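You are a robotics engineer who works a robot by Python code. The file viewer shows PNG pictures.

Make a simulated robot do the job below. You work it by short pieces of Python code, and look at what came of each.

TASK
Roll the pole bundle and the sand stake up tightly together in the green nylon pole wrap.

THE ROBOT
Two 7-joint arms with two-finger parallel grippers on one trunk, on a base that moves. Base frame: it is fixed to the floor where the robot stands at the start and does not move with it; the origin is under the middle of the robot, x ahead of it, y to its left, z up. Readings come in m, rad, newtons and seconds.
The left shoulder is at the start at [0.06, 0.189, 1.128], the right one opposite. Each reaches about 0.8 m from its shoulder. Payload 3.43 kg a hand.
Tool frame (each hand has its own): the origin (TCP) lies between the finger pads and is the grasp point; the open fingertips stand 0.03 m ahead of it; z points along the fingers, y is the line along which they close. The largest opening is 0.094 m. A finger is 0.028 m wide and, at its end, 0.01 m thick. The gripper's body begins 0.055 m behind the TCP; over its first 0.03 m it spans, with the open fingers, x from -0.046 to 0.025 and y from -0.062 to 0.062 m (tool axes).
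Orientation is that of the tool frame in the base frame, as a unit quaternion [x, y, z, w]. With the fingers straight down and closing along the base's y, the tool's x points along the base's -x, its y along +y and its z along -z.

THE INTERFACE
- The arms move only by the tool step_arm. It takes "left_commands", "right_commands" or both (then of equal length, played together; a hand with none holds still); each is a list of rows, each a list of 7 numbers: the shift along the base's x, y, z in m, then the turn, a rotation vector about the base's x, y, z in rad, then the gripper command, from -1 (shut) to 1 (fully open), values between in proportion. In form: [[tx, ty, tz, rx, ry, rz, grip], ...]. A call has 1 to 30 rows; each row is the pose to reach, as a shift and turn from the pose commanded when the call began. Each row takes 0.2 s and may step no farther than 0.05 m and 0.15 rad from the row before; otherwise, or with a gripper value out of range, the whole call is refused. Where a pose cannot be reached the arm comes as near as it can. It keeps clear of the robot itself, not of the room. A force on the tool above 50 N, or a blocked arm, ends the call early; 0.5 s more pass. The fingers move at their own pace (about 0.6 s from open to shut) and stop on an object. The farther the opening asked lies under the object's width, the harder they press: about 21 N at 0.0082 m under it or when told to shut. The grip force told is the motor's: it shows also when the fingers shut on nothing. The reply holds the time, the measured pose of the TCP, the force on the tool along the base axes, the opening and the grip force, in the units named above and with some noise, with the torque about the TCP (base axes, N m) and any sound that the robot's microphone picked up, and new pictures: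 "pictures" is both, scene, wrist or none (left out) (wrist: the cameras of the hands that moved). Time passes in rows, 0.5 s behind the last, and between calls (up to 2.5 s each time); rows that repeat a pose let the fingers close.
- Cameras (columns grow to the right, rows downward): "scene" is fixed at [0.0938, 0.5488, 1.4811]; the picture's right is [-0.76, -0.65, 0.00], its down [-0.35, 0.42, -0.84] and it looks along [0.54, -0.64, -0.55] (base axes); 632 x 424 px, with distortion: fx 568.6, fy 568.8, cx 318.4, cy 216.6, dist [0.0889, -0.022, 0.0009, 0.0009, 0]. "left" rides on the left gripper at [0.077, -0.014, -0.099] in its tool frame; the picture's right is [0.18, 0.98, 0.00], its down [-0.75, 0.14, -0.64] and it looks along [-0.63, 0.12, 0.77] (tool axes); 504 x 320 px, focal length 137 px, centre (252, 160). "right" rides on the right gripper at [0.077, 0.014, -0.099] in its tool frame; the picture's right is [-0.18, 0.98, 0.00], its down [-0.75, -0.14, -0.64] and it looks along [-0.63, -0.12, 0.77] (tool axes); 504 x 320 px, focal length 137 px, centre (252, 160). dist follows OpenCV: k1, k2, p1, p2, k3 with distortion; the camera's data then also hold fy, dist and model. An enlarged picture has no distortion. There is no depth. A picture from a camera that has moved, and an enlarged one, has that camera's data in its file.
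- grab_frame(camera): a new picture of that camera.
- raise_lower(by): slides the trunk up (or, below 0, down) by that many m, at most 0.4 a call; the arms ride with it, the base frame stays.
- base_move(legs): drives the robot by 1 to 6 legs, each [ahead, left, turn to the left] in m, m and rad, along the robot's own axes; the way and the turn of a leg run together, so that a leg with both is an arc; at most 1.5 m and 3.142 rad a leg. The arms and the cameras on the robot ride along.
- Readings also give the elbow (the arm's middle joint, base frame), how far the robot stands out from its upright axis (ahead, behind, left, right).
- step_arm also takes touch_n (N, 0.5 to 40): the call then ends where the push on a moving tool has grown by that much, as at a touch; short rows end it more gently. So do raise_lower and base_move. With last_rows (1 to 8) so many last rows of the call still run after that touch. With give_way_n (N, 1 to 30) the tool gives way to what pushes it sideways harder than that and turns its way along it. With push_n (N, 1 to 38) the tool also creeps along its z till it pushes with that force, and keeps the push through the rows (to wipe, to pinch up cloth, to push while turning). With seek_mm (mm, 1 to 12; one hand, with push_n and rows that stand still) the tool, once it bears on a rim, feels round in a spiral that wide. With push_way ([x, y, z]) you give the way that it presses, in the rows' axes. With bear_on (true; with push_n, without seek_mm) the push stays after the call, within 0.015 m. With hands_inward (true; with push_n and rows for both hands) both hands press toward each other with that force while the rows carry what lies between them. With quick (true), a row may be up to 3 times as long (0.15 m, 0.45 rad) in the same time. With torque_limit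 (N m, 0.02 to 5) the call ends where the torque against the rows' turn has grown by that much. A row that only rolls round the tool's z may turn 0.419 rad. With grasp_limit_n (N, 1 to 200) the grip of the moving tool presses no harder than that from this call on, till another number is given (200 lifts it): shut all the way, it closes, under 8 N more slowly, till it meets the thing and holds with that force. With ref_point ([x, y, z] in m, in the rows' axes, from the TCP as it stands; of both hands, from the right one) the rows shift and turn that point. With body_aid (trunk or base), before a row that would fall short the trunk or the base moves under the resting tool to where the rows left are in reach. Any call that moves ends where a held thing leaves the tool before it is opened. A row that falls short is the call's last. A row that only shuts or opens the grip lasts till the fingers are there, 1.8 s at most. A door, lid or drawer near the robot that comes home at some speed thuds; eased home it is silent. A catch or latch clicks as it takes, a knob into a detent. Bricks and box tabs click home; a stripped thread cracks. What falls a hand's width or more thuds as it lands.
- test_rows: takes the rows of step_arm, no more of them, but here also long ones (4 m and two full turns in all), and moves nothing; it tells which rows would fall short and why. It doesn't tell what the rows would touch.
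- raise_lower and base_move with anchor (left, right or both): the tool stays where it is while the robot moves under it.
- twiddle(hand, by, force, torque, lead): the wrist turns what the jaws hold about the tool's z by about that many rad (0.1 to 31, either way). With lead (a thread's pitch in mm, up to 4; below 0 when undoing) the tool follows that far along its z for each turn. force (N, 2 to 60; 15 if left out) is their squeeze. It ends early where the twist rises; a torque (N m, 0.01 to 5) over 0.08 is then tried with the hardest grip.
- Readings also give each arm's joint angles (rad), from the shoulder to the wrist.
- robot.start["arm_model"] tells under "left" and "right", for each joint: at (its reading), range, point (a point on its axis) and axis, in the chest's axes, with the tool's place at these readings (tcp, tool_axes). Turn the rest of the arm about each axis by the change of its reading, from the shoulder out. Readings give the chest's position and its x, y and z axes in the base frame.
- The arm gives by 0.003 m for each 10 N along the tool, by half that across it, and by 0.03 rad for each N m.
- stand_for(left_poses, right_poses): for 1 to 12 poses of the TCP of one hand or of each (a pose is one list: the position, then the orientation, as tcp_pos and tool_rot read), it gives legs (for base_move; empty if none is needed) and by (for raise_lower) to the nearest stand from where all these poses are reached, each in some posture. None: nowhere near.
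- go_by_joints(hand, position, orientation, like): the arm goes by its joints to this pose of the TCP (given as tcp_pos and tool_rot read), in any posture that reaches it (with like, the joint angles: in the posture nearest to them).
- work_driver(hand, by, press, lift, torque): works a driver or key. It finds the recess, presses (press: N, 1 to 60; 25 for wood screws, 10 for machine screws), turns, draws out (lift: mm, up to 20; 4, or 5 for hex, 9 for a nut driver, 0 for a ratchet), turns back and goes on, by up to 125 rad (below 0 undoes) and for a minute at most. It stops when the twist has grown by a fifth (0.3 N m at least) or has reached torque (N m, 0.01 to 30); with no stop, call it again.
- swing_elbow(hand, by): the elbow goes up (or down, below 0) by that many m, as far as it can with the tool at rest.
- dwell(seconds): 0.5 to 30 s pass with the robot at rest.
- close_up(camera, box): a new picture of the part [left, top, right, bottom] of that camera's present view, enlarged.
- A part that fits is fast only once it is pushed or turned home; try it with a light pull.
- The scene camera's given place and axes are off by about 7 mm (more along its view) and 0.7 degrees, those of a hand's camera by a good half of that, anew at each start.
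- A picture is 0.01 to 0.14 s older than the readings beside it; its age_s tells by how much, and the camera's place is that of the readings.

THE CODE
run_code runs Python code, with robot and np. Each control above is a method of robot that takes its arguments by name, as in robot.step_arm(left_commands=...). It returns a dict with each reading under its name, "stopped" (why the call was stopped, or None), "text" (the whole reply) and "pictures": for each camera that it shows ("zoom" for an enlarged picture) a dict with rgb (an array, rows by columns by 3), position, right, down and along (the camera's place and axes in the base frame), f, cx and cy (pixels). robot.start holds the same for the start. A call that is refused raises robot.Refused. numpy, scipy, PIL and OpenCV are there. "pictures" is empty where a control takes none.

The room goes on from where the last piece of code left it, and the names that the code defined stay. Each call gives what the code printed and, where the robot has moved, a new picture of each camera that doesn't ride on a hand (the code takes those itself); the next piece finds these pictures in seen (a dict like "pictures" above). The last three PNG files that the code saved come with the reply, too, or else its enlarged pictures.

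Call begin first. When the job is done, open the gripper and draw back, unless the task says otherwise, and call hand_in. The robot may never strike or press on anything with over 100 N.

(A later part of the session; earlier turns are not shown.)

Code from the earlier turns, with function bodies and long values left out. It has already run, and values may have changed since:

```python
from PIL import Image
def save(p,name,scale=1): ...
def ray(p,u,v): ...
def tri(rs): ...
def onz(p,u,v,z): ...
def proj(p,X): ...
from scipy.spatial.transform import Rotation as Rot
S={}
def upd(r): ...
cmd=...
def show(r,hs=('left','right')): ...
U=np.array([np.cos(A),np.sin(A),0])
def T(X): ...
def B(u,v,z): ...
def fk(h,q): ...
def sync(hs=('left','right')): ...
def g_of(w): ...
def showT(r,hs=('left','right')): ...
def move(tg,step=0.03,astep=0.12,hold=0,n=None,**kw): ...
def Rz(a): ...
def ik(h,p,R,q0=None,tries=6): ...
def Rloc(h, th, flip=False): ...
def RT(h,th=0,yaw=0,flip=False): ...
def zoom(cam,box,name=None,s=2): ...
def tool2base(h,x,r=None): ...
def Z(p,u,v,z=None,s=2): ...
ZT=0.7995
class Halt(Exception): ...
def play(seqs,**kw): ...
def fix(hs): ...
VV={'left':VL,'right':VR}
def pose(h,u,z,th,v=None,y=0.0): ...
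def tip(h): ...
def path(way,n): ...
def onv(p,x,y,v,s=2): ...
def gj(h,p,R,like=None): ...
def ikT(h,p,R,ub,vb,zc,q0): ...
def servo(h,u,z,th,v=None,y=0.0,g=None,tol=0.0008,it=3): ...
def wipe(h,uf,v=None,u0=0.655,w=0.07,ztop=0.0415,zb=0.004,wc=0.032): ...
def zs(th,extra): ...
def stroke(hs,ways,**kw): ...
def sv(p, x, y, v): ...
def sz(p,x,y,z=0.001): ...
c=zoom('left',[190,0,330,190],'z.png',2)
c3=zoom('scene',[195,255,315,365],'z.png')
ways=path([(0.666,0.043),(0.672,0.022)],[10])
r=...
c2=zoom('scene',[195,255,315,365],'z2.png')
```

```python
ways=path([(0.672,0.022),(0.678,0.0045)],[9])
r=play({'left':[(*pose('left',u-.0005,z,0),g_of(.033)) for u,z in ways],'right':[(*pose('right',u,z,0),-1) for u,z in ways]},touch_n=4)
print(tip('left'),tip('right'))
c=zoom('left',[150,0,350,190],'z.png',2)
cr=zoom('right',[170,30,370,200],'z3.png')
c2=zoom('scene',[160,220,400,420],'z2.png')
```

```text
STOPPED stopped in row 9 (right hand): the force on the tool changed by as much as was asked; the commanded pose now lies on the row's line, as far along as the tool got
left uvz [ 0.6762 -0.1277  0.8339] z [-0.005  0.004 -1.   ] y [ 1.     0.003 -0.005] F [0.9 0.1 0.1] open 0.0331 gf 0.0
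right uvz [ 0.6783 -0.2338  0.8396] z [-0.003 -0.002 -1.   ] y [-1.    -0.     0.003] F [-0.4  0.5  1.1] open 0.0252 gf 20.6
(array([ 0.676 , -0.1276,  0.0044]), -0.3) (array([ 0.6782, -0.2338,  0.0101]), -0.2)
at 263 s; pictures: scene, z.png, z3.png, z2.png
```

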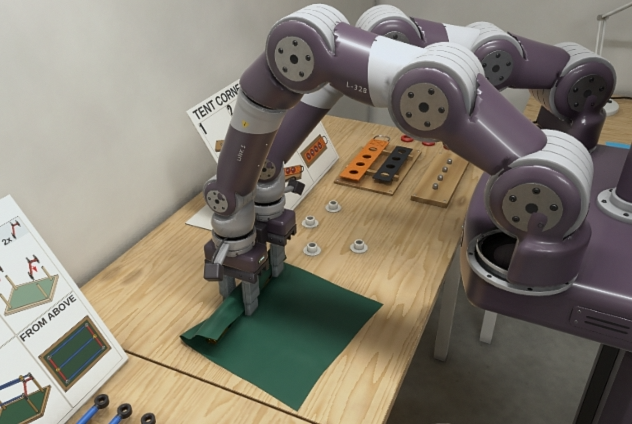

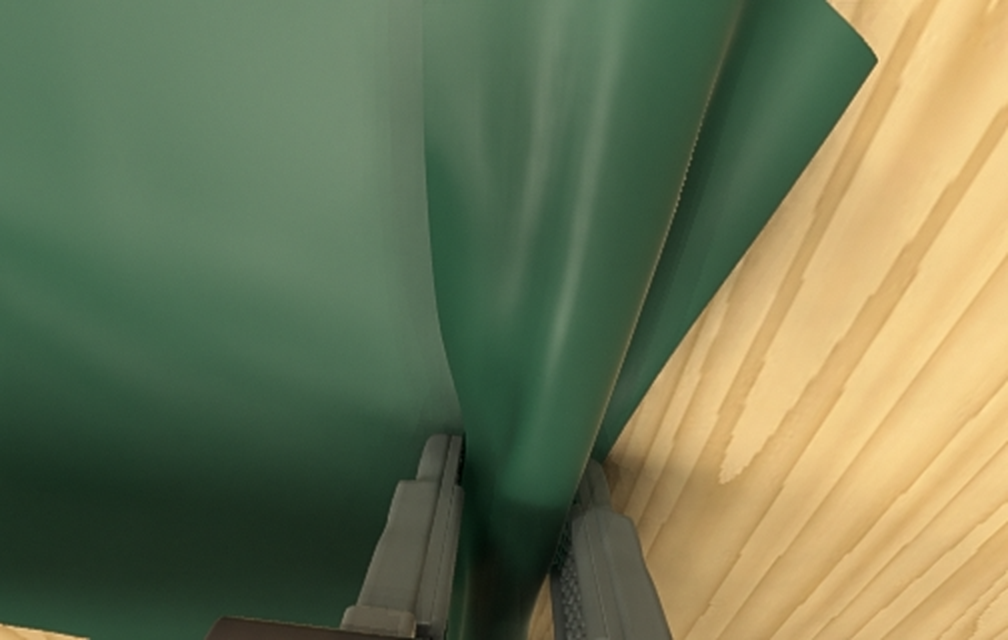

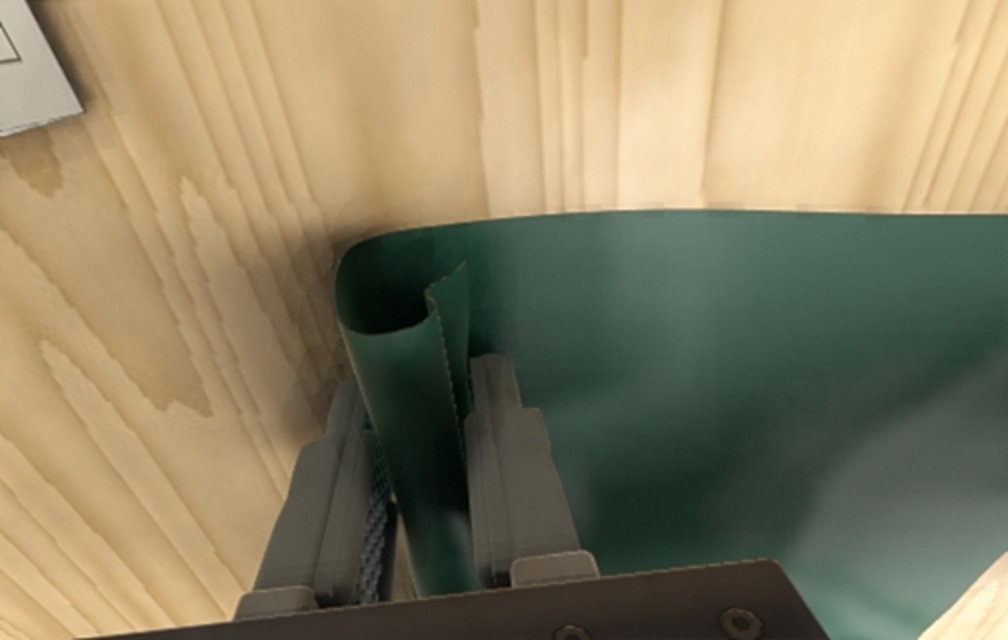

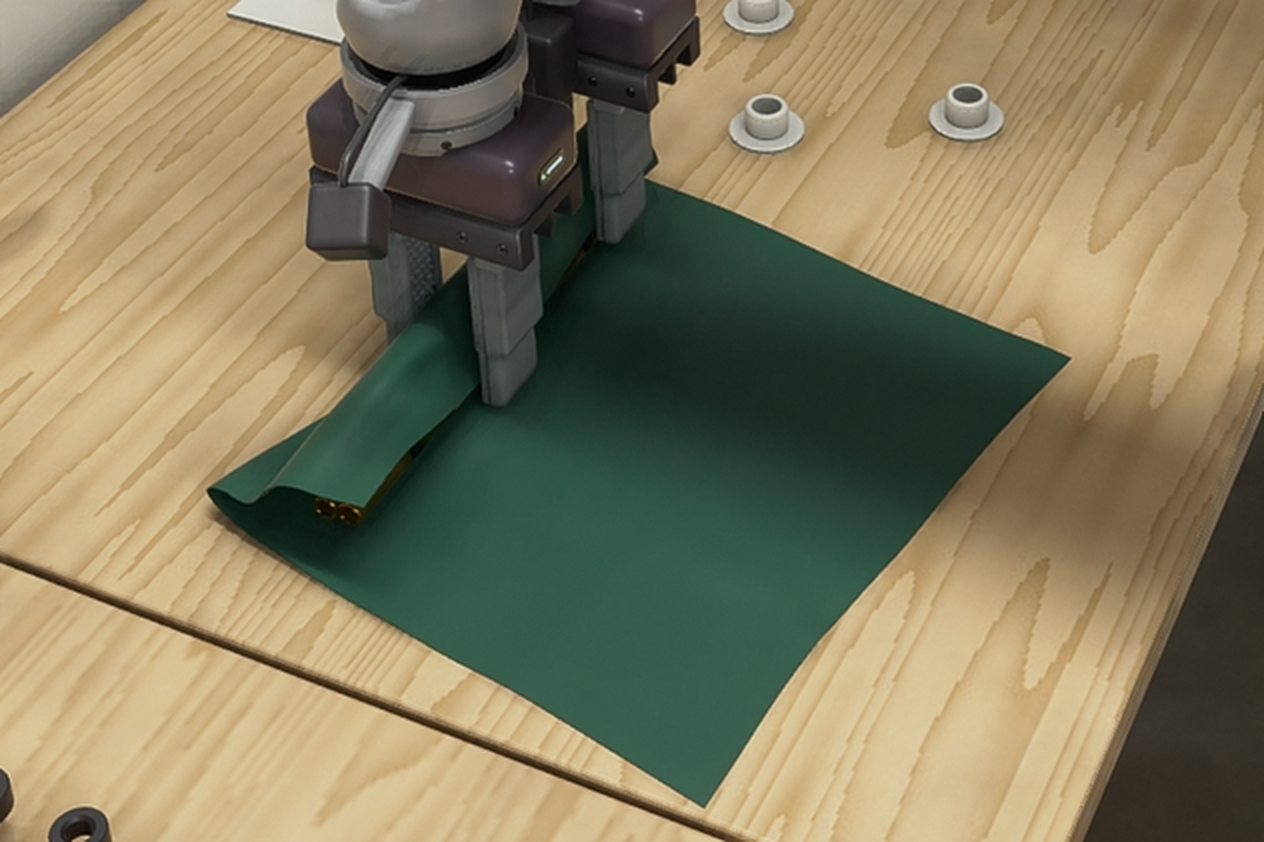

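```python
print('corners',sz(c2,706,806),sz(c2,1070,357),'left edge',sz(c2,400,628),sz(c2,550,717),'right edge',sz(c2,700,197),sz(c2,900,287),'loop',sz(c2,208,490,.008))
print('tubes',sv(c2,326,510,-0.04),sv(c2,350,516,-0.04))
sync()
move({'right':(*pose('right',0.678,0.0105,0,v=-0.234),g_of(.030))},hold=2,quiet=True)
move({'right':(*pose('right',0.678,0.0035,0,v=-0.234),None)},step=.002,hold=1,quiet=True);print(tip('right'))
r=move({'right':(None,None,-1)},hold=3,grasp_limit_n=14)
move({'left':(*pose('left',0.676,0.0055,0),g_of(.046))},hold=2,quiet=True)
move({'left':(*pose('left',0.676,0.065,0),None)},step=.008,quiet=True)
move({'left':(*pose('left',0.60,0.07,0,v=-0.07),-1)},step=.015,hold=1,quiet=True)
c=zoom('left',[150,0,400,190],'z.png',2)
c2=zoom('scene',[160,220,400,420],'z2.png')
```

```text
corners [0.4925 0.0196 0.001 ] [ 0.4554 -0.2451  0.001 ] left edge [ 0.6289 -0.0037  0.001 ] [0.559  0.0089 0.001 ] right edge [ 0.6432 -0.2767  0.001 ] [ 0.5369 -0.2568  0.001 ] loop [ 0.7296 -0.0265  0.008 ]
tubes [0.6851 0.0037] [0.674  0.0052]
(array([ 0.6758, -0.2353,  0.003 ]), 0.1)
right uvz [ 0.6774 -0.2357  0.8323] z [ 0.004  0.005 -1.   ] y [-1.     0.001 -0.004] F [-0.3 -0.4  2.9] open 0.0257 gf 12.7
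at 271 s; pictures: scene, z.png, z2.png
```

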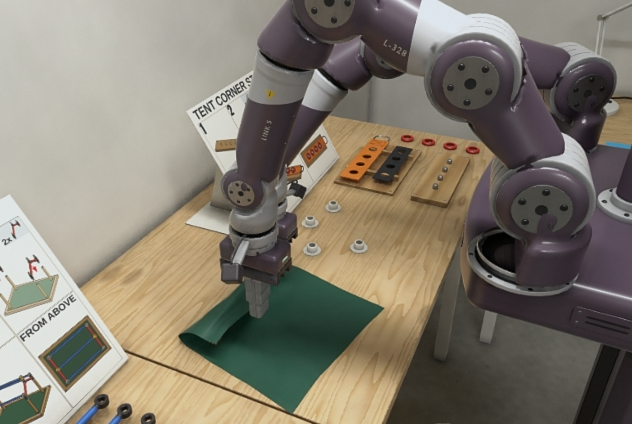

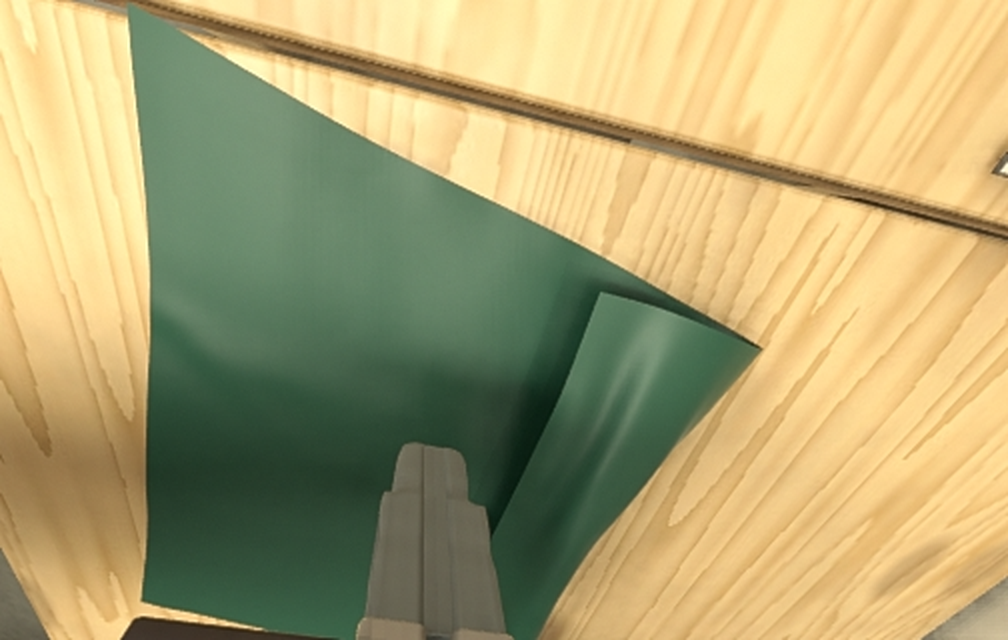

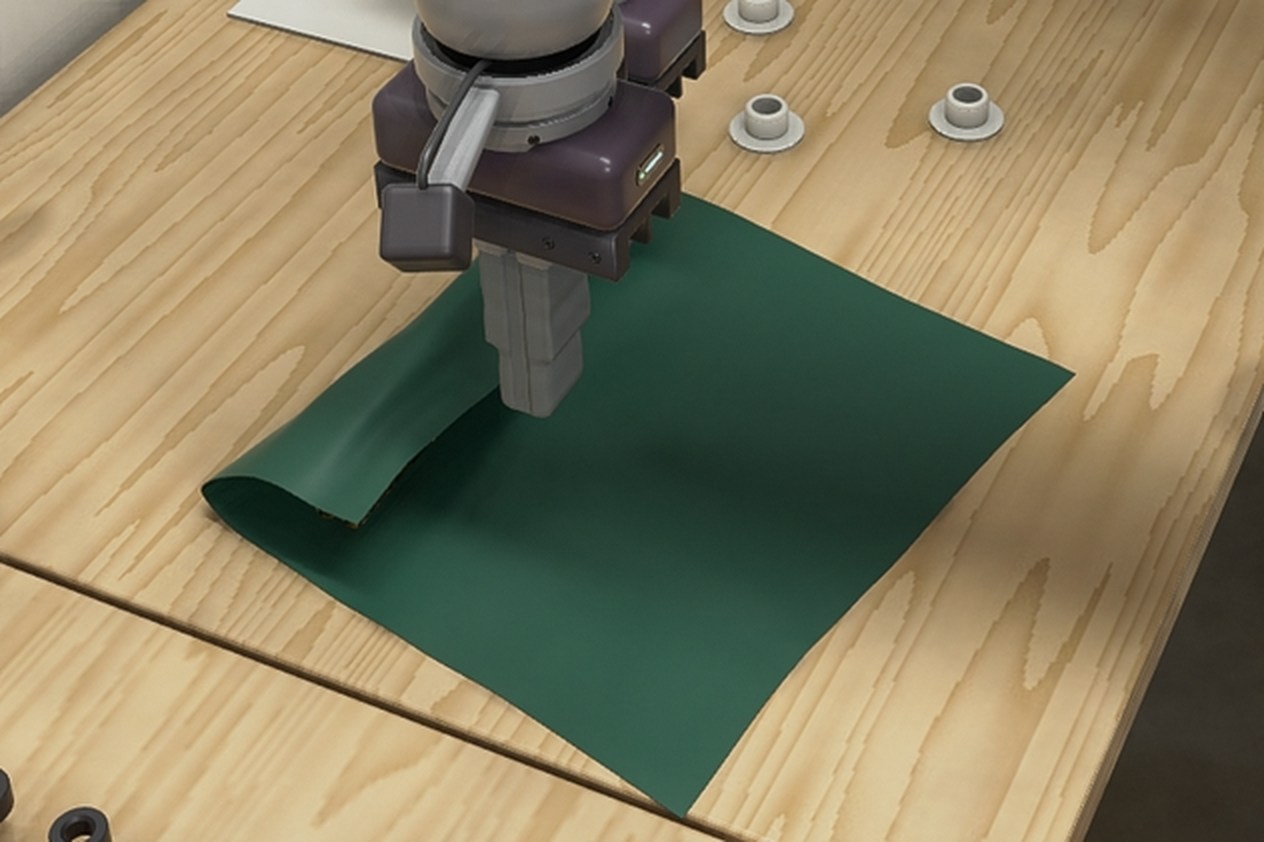

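```python
print('corners',T(Z(c,129,5,z=ZT+.001)),T(Z(c,142,601,z=ZT+.001)),T(Z(c,600,257,z=ZT+.001)))
move({'left':(*pose('left',0.53,0.012,0,v=-0.012),-1)},step=.015,hold=1,quiet=True)
r=move({'left':(*pose('left',0.53,-0.003,0,v=-0.012),-1)},step=.0015,touch_n=2);print(tip('left'))
z0=tip('left')[0][2]
P=np.array([0.678,-0.235]);d0=np.array([0.53,-0.012])-P
def arc(a):
    a=np.radians(a);return P+np.array([[np.cos(a),-np.sin(a)],[np.sin(a),np.cos(a)]])@d0
seq=[]
for a in np.linspace(0,8,13):
    q=arc(a);seq.append((B(q[0],q[1],ZT+z0+.03),RT('left',yaw=a),-1))
r=play({'left':[seq[0]]*2+seq},push_n=2.5);print(tip('left'));sync(['left'])
c=zoom('left',[150,0,400,190],'z.png',2)
c2=zoom('scene',[160,220,400,420],'z2.png')
```

```text
corners [0.4964 0.0241 0.8005] [ 0.4487 -0.2413  0.8005] [ 0.6555 -0.009   0.8005]
STOPPED stopped in row 11 (left hand): the force on the tool changed by as much as was asked; the commanded pose now lies on the row's line, as far along as the tool got
left uvz [ 0.5292 -0.0108  0.8304] z [ 0.001 -0.002 -1.   ] y [1.    0.003 0.001] F [-0.4 -0.3  0.6] open 0.0 gf 14.8
(array([ 0.5292, -0.0109,  0.0009]), 0.1)
left uvz [ 0.5009 -0.0351  0.831 ] z [ 0.002  0.004 -1.   ] y [0.99  0.138 0.002] F [1.3 0.9 3.6] open 0.0 gf 15.4
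(array([ 0.501 , -0.035 ,  0.0015]), 0.1)
at 280 s; pictures: scene, z.png, z2.png
```

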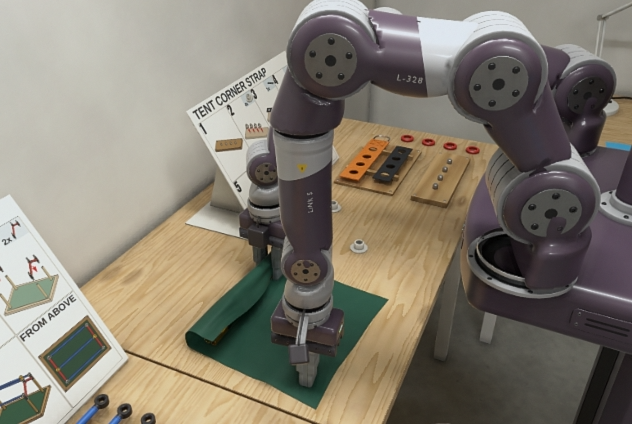

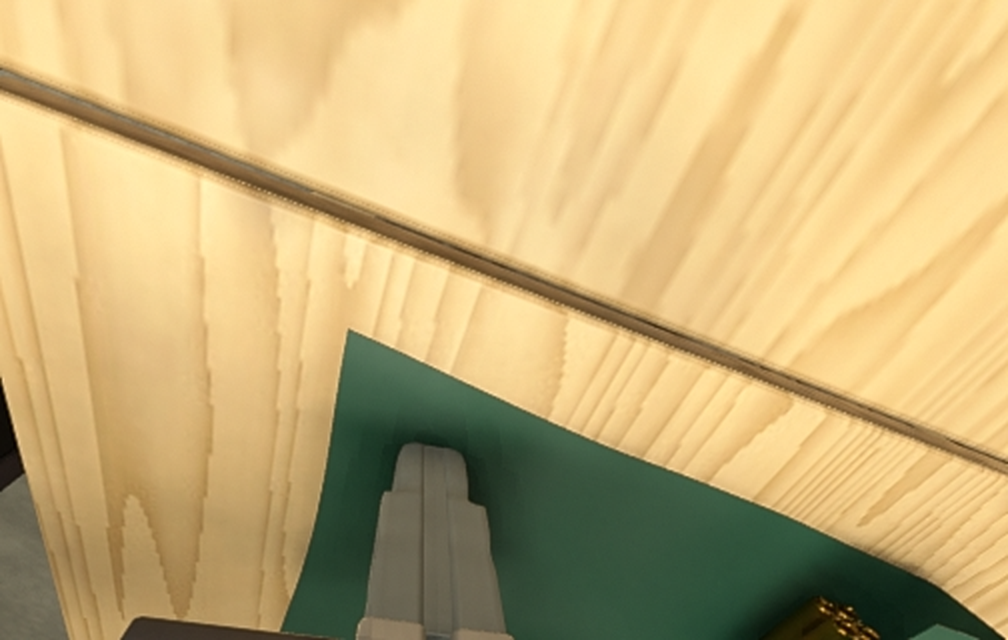

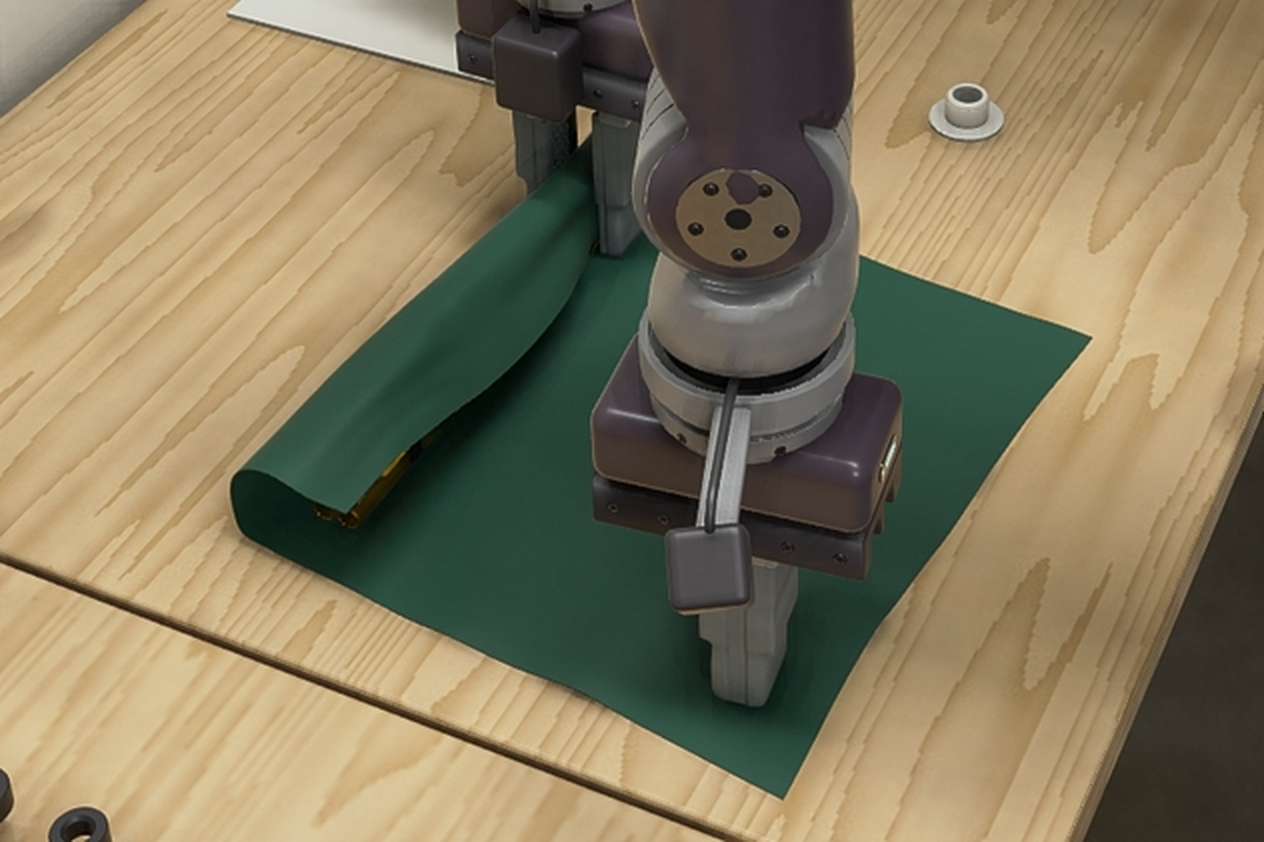

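```python
print('corners',sz(c2,783,799),sz(c2,1092,339),'left edge',sz(c2,300,563),sz(c2,500,661))
seq=[]
for a in np.linspace(8,10.5,5):
    q=arc(a);seq.append((B(q[0],q[1],cmd['left']['p'][2]),RT('left',yaw=a),-1))
r=play({'left':[seq[0]]+seq},push_n=2.5);print(tip('left'));sync(['left'])
move({'left':(cmd['left']['p']+[0,0,.03],None,None)},step=.01,quiet=True)
move({'left':(*pose('left',0.60,0.06,0,v=-0.04),g_of(.06))},step=.015,quiet=True)
Rl=Rot.from_rotvec(U*np.radians(-30))*RT('left')
print(T(Rl.apply([0,0,1])))
move({'left':(B(0.645,0.03,ZT+0.06),Rl,1)},step=.015,astep=.08,hold=1)
c=robot.grab_frame(camera='left')['pictures']['left'];save(c,'left.png',2)
c2=zoom('scene',[160,220,400,420],'z2.png')
print(proj(c,B(0.678,-0.04,ZT+.02)),T(c['position']))
```

```text
corners [0.47   0.0061 0.001 ] [ 0.4508 -0.2596  0.001 ] left edge [ 0.6803 -0.015   0.001 ] [ 0.5878 -0.0056  0.001 ]
left uvz [ 0.4925 -0.0431  0.8326] z [ 0.003  0.003 -1.   ] y [0.983 0.185 0.003] F [1.  0.2 3.1] open 0.0 gf 15.9
(array([ 0.4926, -0.043 ,  0.0031]), 0.2)
[-0.    -0.5   -0.866]
left uvz [0.6484 0.0294 0.8566] z [-0.005 -0.504 -0.864] y [ 1.    -0.001 -0.005] F [ 0.1  0.1 -0.1] open 0.0939 gf 0.0
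[266.424  153.4095] [0.6333 0.1469 0.9034]
at 288 s; pictures: scene, left.png, z2.png
```

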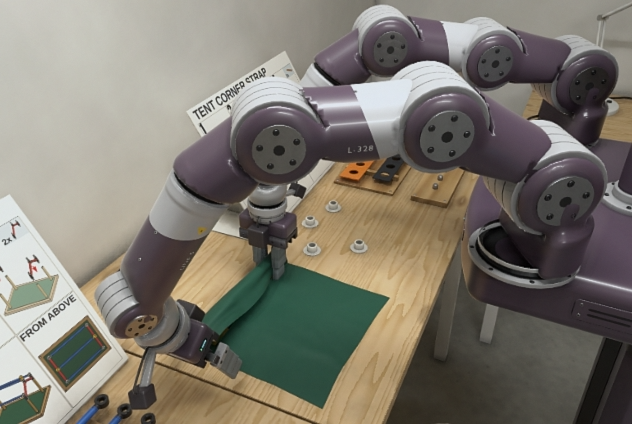

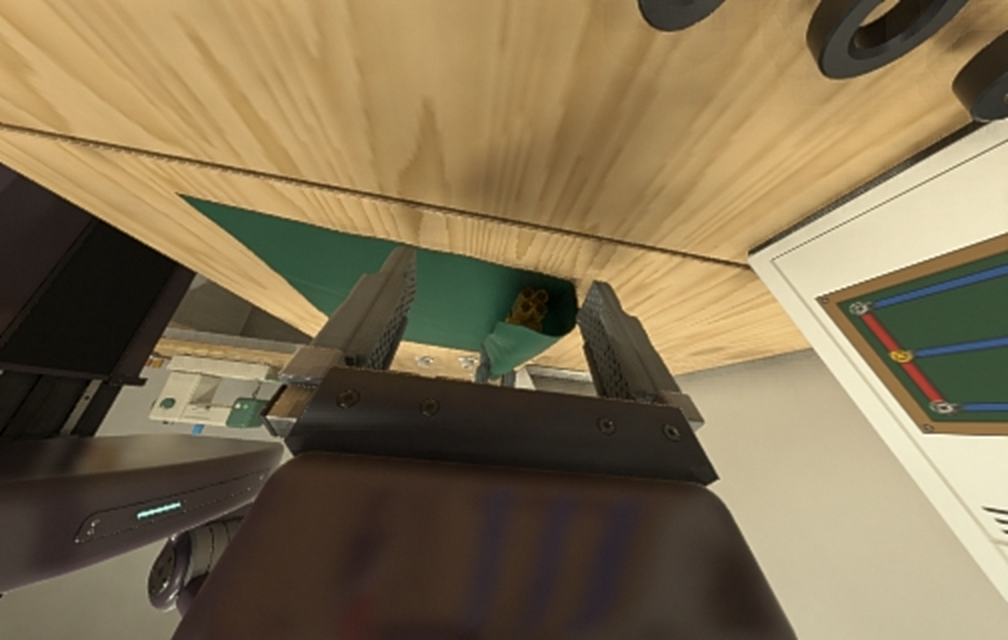

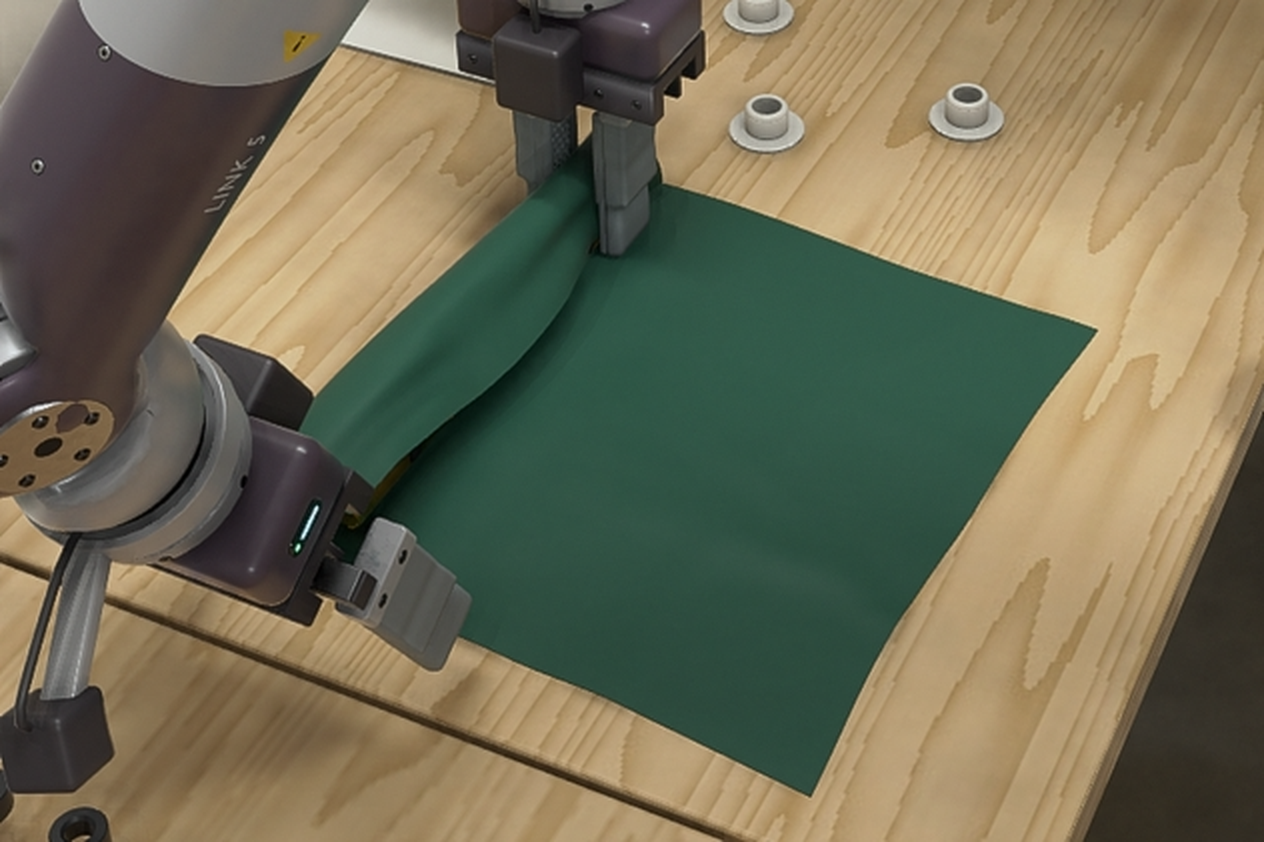

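```python
c=zoom('left',[230,125,314,185],'z.png',2)
im=np.clip((c['rgb']/255.)**0.55*255,0,255).astype(np.uint8)[::-1,::-1]
Image.fromarray(im).resize((1008,640),Image.LANCZOS).save('z.png')
move({'left':(*pose('left',0.60,0.07,0,v=-0.05),g_of(.06))},step=.015,astep=.08,quiet=True)
move({'left':(*pose('left',0.56,0.10,0,v=-0.10),g_of(.06))},step=.015,astep=.08,hold=1)
c2=zoom('scene',[160,220,400,420],'z2.png')
```

```text
left uvz [ 0.5614 -0.0996  0.9255] z [-0.004 -0.001 -1.   ] y [ 1.     0.003 -0.004] F [ 0.6  0.3 -0.4] open 0.0598 gf 0.0
at 291 s; pictures: scene, z.png, z2.png
```

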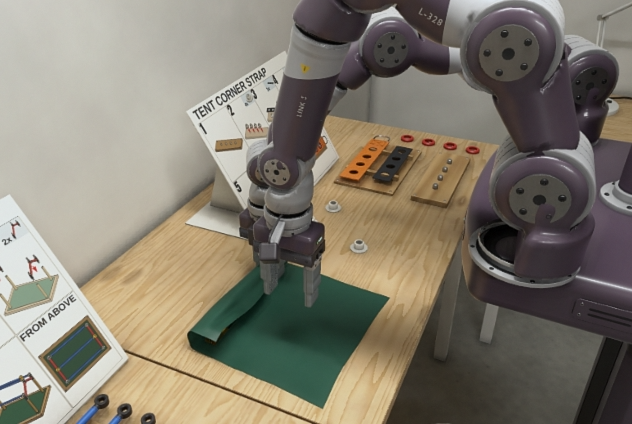

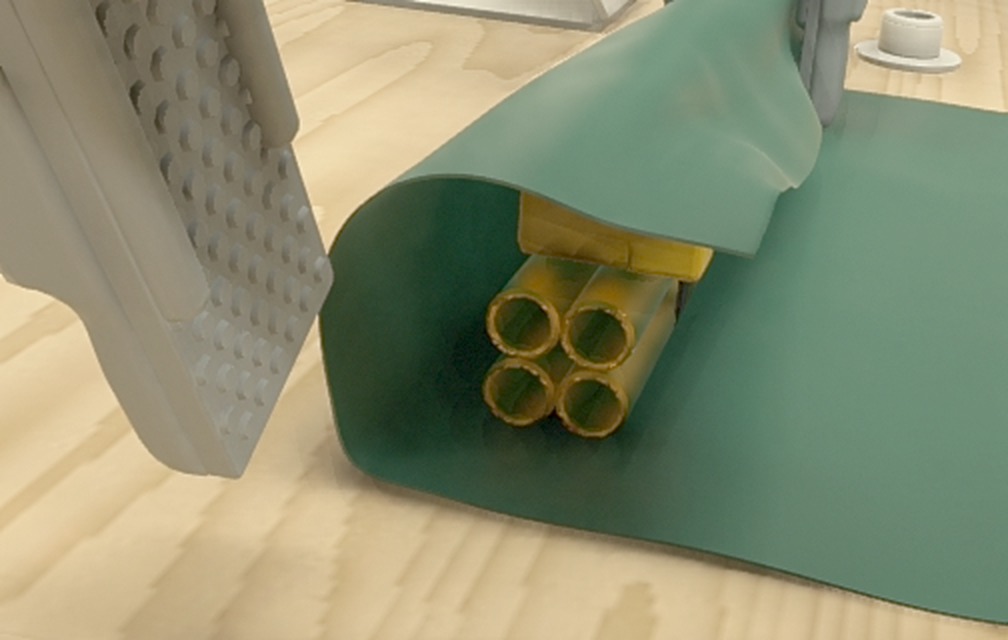

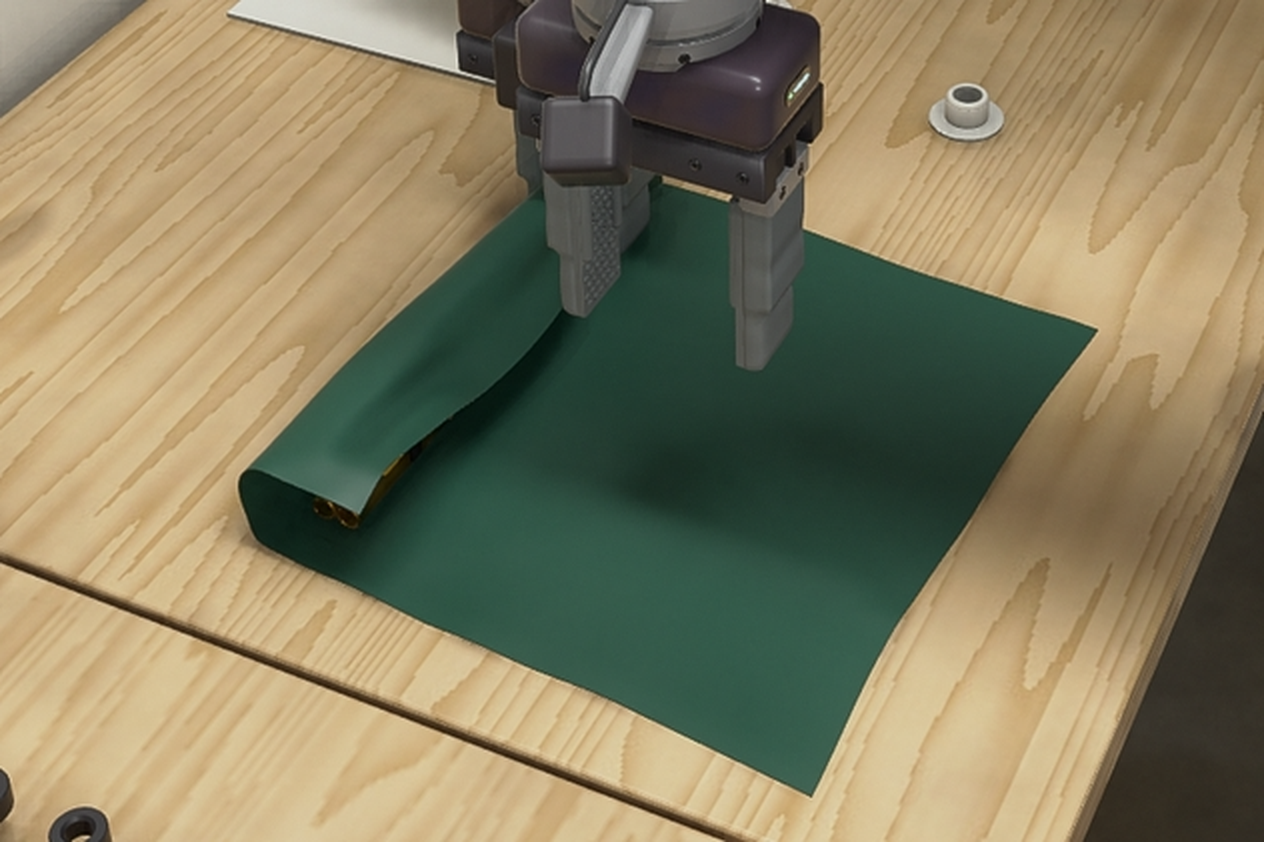

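```python
tb=[(523,325),(598,338),(518,391),(592,403)]
for v in(-0.04,-0.045,-0.05):print(v,[onv(c,1008-x,640-y,v) for x,y in tb],'stake',[onv(c,1008-x,640-y,v-.012) for x,y in[(518,250),(703,281)]])
print(T(tri([ray(c,(1008-592)/2,(640-403)/2),(lambda o,d:(o+B(0.0044,-0.0107,0),d))(*ray(c2,347/2,519/2))])[0]))
print('corners',sz(c2,811,796),sz(c2,1098,330),'left edge',sz(c2,300,563),sz(c2,500,655))
ub=np.mean([onv(c,1008-x,640-y,-0.045)[0] for x,y in tb])+.0015;print(ub,tip('right'))
```

```text
-0.04 [array([0.6842, 0.0206]), array([0.6731, 0.0204]), array([0.6844, 0.0102]), array([0.6733, 0.0101])] stake [array([0.6888, 0.0273]), array([0.6606, 0.0267])]
-0.045 [array([0.6855, 0.0184]), array([0.6742, 0.0182]), array([0.6857, 0.0076]), array([0.6744, 0.0076])] stake [array([0.6902, 0.0254]), array([0.6612, 0.0248])]
-0.05 [array([0.6869, 0.0162]), array([0.6752, 0.016 ]), array([0.6871, 0.0051]), array([0.6754, 0.0051])] stake [array([0.6916, 0.0235]), array([0.6619, 0.0229])]
[ 0.6709 -0.0331  0.8122]
corners [0.4619 0.001  0.001 ] [ 0.4503 -0.2661  0.001 ] left edge [ 0.6803 -0.015   0.001 ] [ 0.5892 -0.008   0.001 ]
0.6814499999999999 (array([ 0.6774, -0.2352,  0.0028]), 0.1)
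at 291 s; pictures: none, as the robot has not moved
```

```python
move({'left':(*pose('left',0.693,0.075,0,y=.035),g_of(.07))},step=.015,hold=1,quiet=True)
move({'left':(*pose('left',0.693,0.047,0,y=.035),g_of(.07))},step=.008,hold=1,quiet=True)
fix(['left'])
wipe('left',0.6635,u0=0.693)
c2=zoom('scene',[160,220,320,370],'z.png')
servo('left',0.679,0.0037,0);print(tip('left'),S['left_opening'])
sync(['right'])
move({'right':(*pose('right',0.678,0.023,0),None)},step=.003,hold=1);print(tip('right'))
c=zoom('left',[150,0,350,190],'z3.png',2)
c2=zoom('scene',[160,220,320,370],'z2.png')
```

```text
(array([ 0.6962, -0.1259,  0.0059]), -0.3) [-0.0429  0.2194 -0.5   ]
(array([ 0.6787, -0.1247,  0.0043]), -0.3) [0.1336 0.4818 0.8   ] 0.0311 0.1
(array([ 0.6788, -0.126 ,  0.0045]), -0.3) 0.0311
right uvz [ 0.6796 -0.2364  0.8531] z [ 0.     0.003 -1.   ] y [-1.     0.001 -0.   ] F [-0.5  0.8 -0.5] open 0.0257 gf 12.9
(array([ 0.6796, -0.2363,  0.0236]), 0.0)
at 306 s; pictures: scene, z.png, z3.png, z2.png
```

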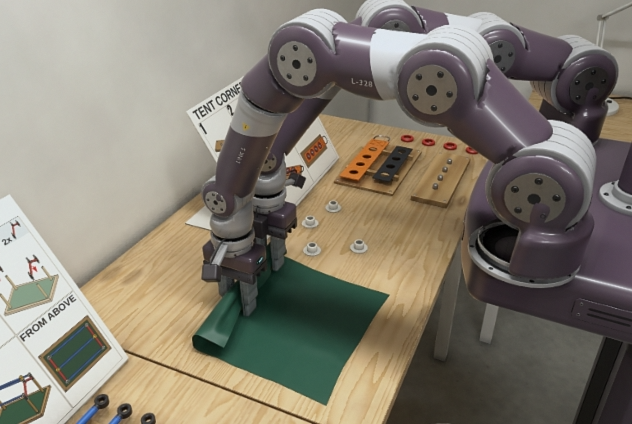

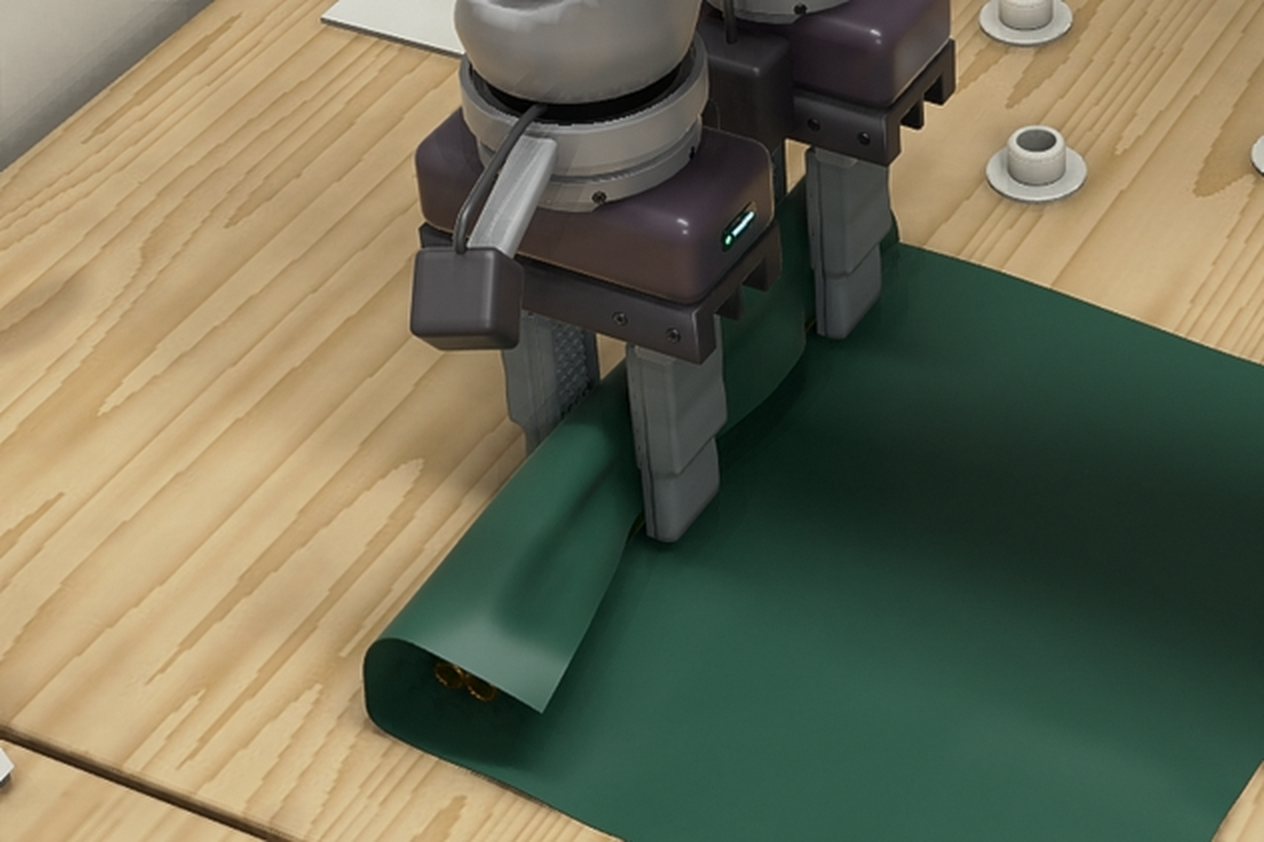

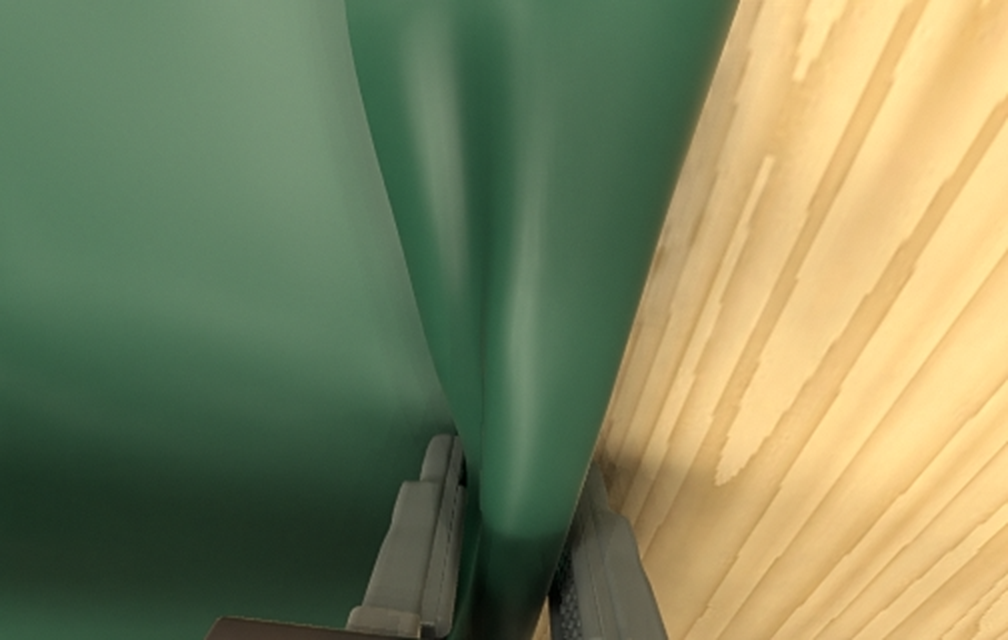

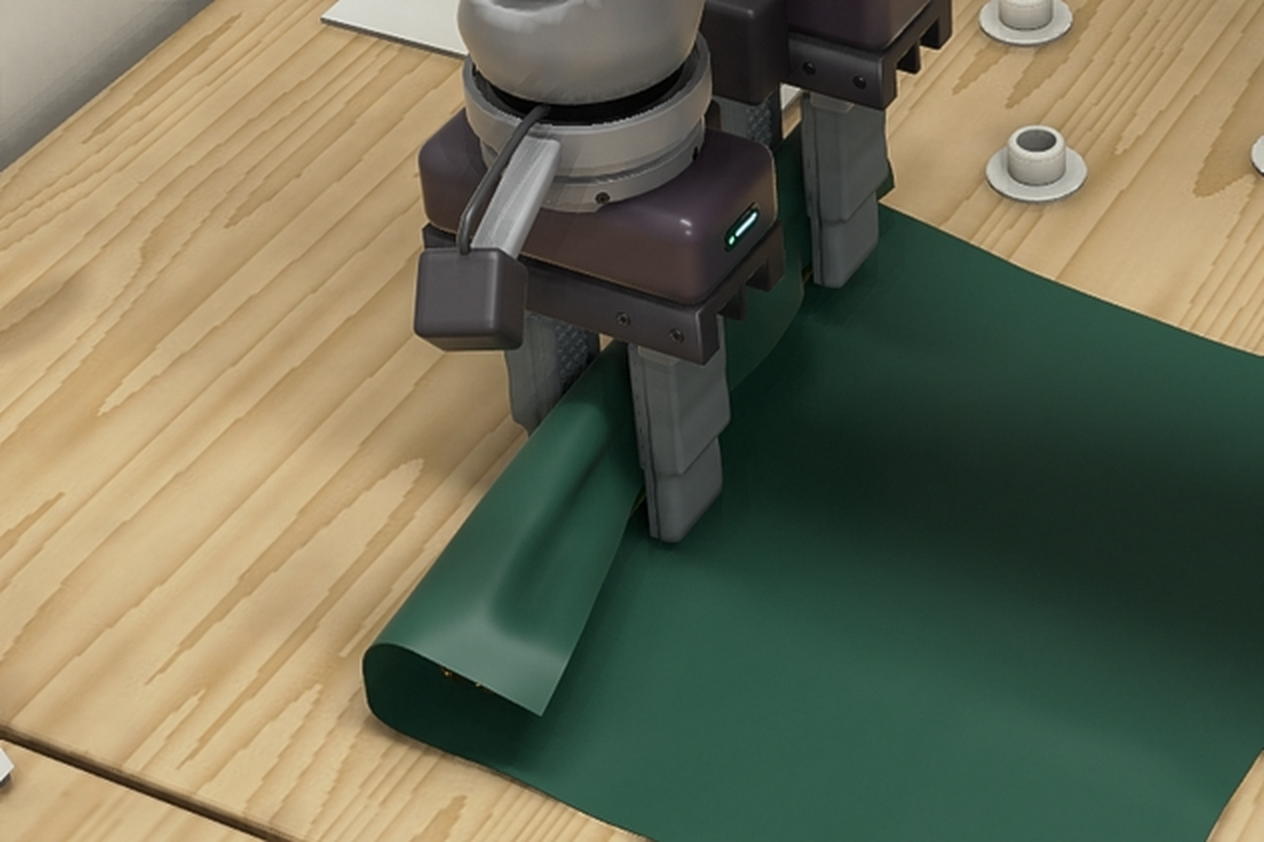

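```python
sync(['left'])
move({'left':(*pose('left',0.677,0.006,0),g_of(.037))},hold=2,quiet=True)
r=move({'left':(*pose('left',0.6775,0.006,0,v=-0.045),None)},step=.006,hold=1,touch_n=3);print(tip('left'))
c=zoom('left',[150,0,350,190],'z3.png',2)
c2=zoom('scene',[160,220,320,370],'z2.png')
```

```text
left uvz [ 0.6768 -0.0467  0.8359] z [ 0.004  0.001 -1.   ] y [ 1.    -0.007  0.004] F [ 0.1  0.3 -0.3] open 0.0373 gf 0.1
(array([ 0.677 , -0.0467,  0.0064]), 0.3)
at 311 s; pictures: scene, z3.png, z2.png
```

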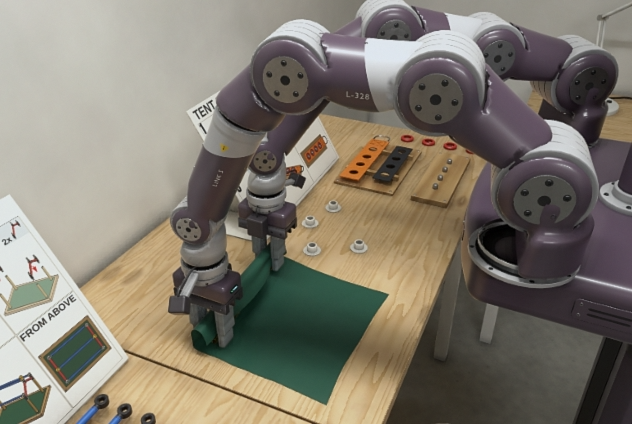

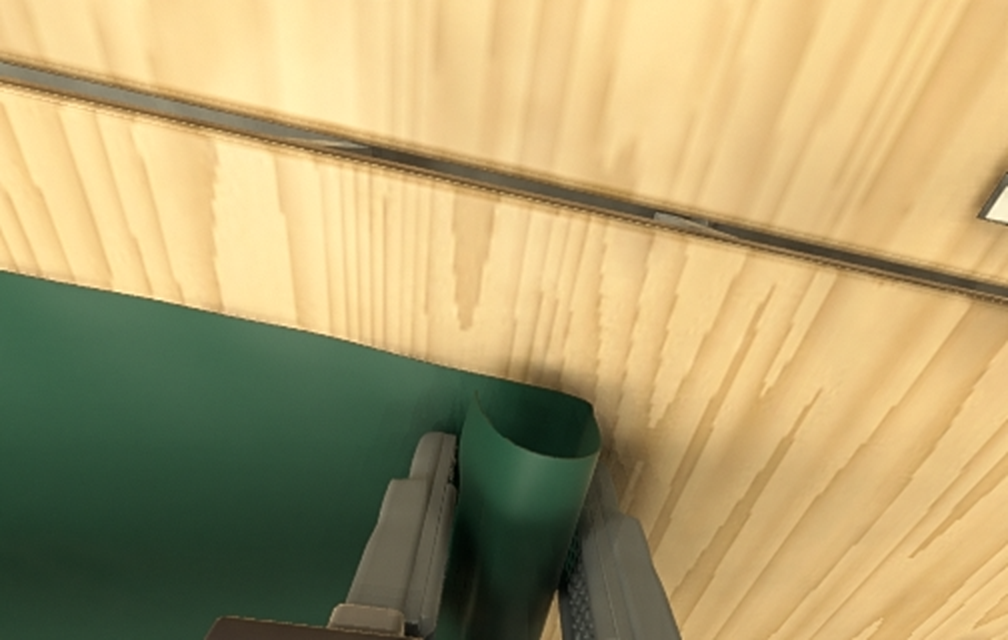

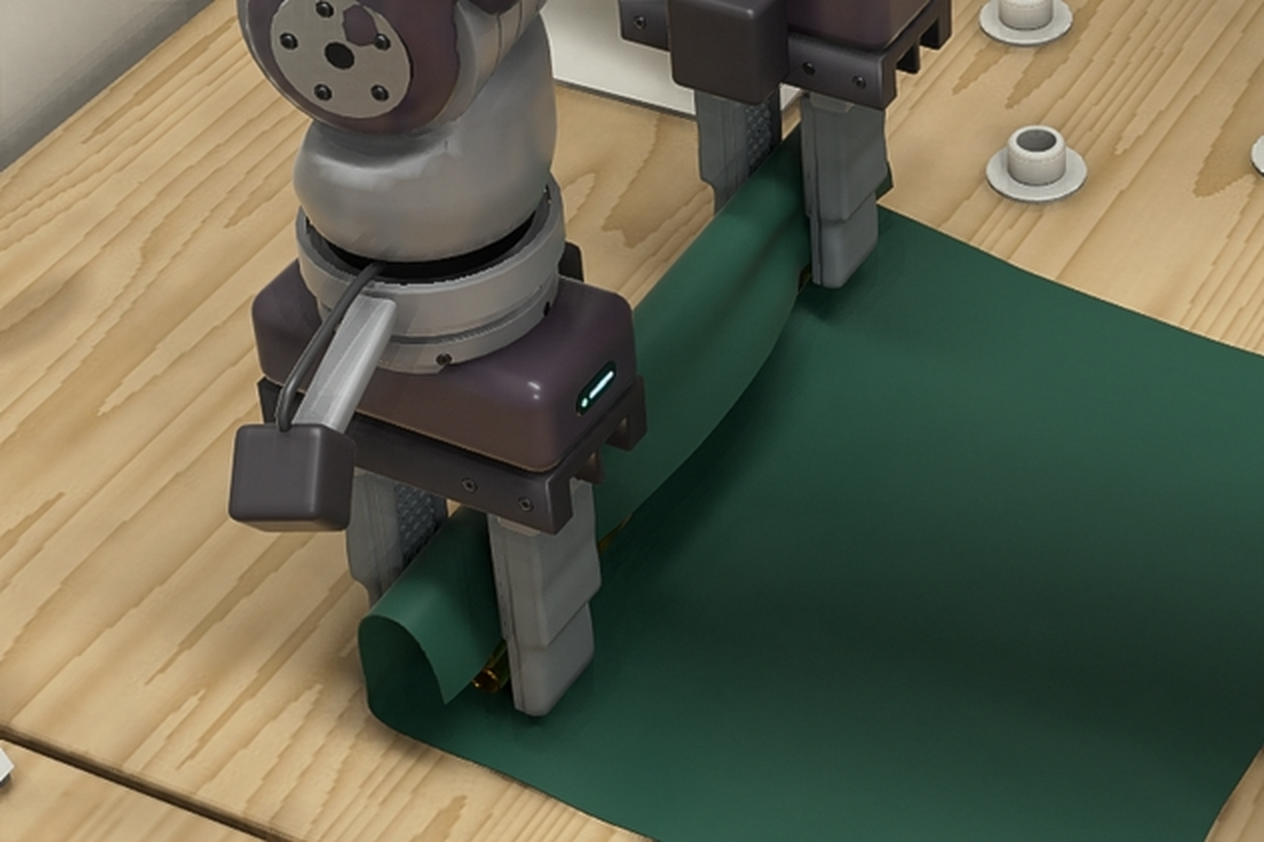

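```python
move({'left':(*pose('left',0.6775,0.006,0,v=-0.05),g_of(.048))},hold=2,quiet=True)
move({'left':(*pose('left',0.6775,0.062,0,v=-0.05),None)},step=.008,quiet=True)
move({'left':(*pose('left',0.693,0.062,0,v=-0.06,y=.035),g_of(.07))},step=.008,hold=1,quiet=True)
fix(['left'])
def wipe(h,uf,v=None,u0=0.655,w=0.07,ztop=0.0415,zb=0.004,wc=0.032):
    way=path([(u0,ztop+.006),(u0-.008,ztop),(uf+.005,ztop),(uf+.002,ztop-.005),(uf,ztop-.0165),(uf,zb)],[2,4,2,4,6])
    r=play({h:[(*pose(h,u,z,0,v=v,y=w/2),g_of(w)) for u,z in way+[way[-1]]]},quiet=True);print(tip(h),T(r[h+'_ft_force']))
    r=play({h:[(*pose(h,uf,zb,0,v=v,y=x/2),g_of(x)) for x in list(np.arange(w-.004,wc,-.004))+[wc]*2]},quiet=True);print(tip(h),T(r[h+'_ft_force']),r[h+'_opening'],r[h+'_finger_force'])
wipe('left',0.658,v=-0.06,u0=0.693,ztop=0.047,zb=0.005,wc=0.037)
c2=zoom('scene',[160,220,320,370],'z.png')
r=move({'left':(*pose('left',0.6775,0.005,0,v=-0.10),None)},step=.006,quiet=True)
r=move({'left':(*pose('left',0.679,0.0045,0),g_of(.032))},step=.006,hold=1);print(tip('left'))
c=zoom('left',[150,0,350,190],'z3.png',2)
c2=zoom('scene',[160,220,320,370],'z2.png')
```

```text
(array([ 0.6931, -0.0615,  0.0032]), 0.4) [-0.5085  0.0373 -0.2   ]
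(array([ 0.676 , -0.0598,  0.0036]), 0.4) [ 0.4713 -0.5458  0.    ] 0.0369 0.2
left uvz [ 0.6786 -0.1263  0.8336] z [ 0.006 -0.001 -1.   ] y [1.    0.003 0.006] F [-0.7  0.1  0. ] open 0.0309 gf 0.1
(array([ 0.6788, -0.1264,  0.0041]), 0.3)
at 325 s; pictures: scene, z.png, z3.png, z2.png
```

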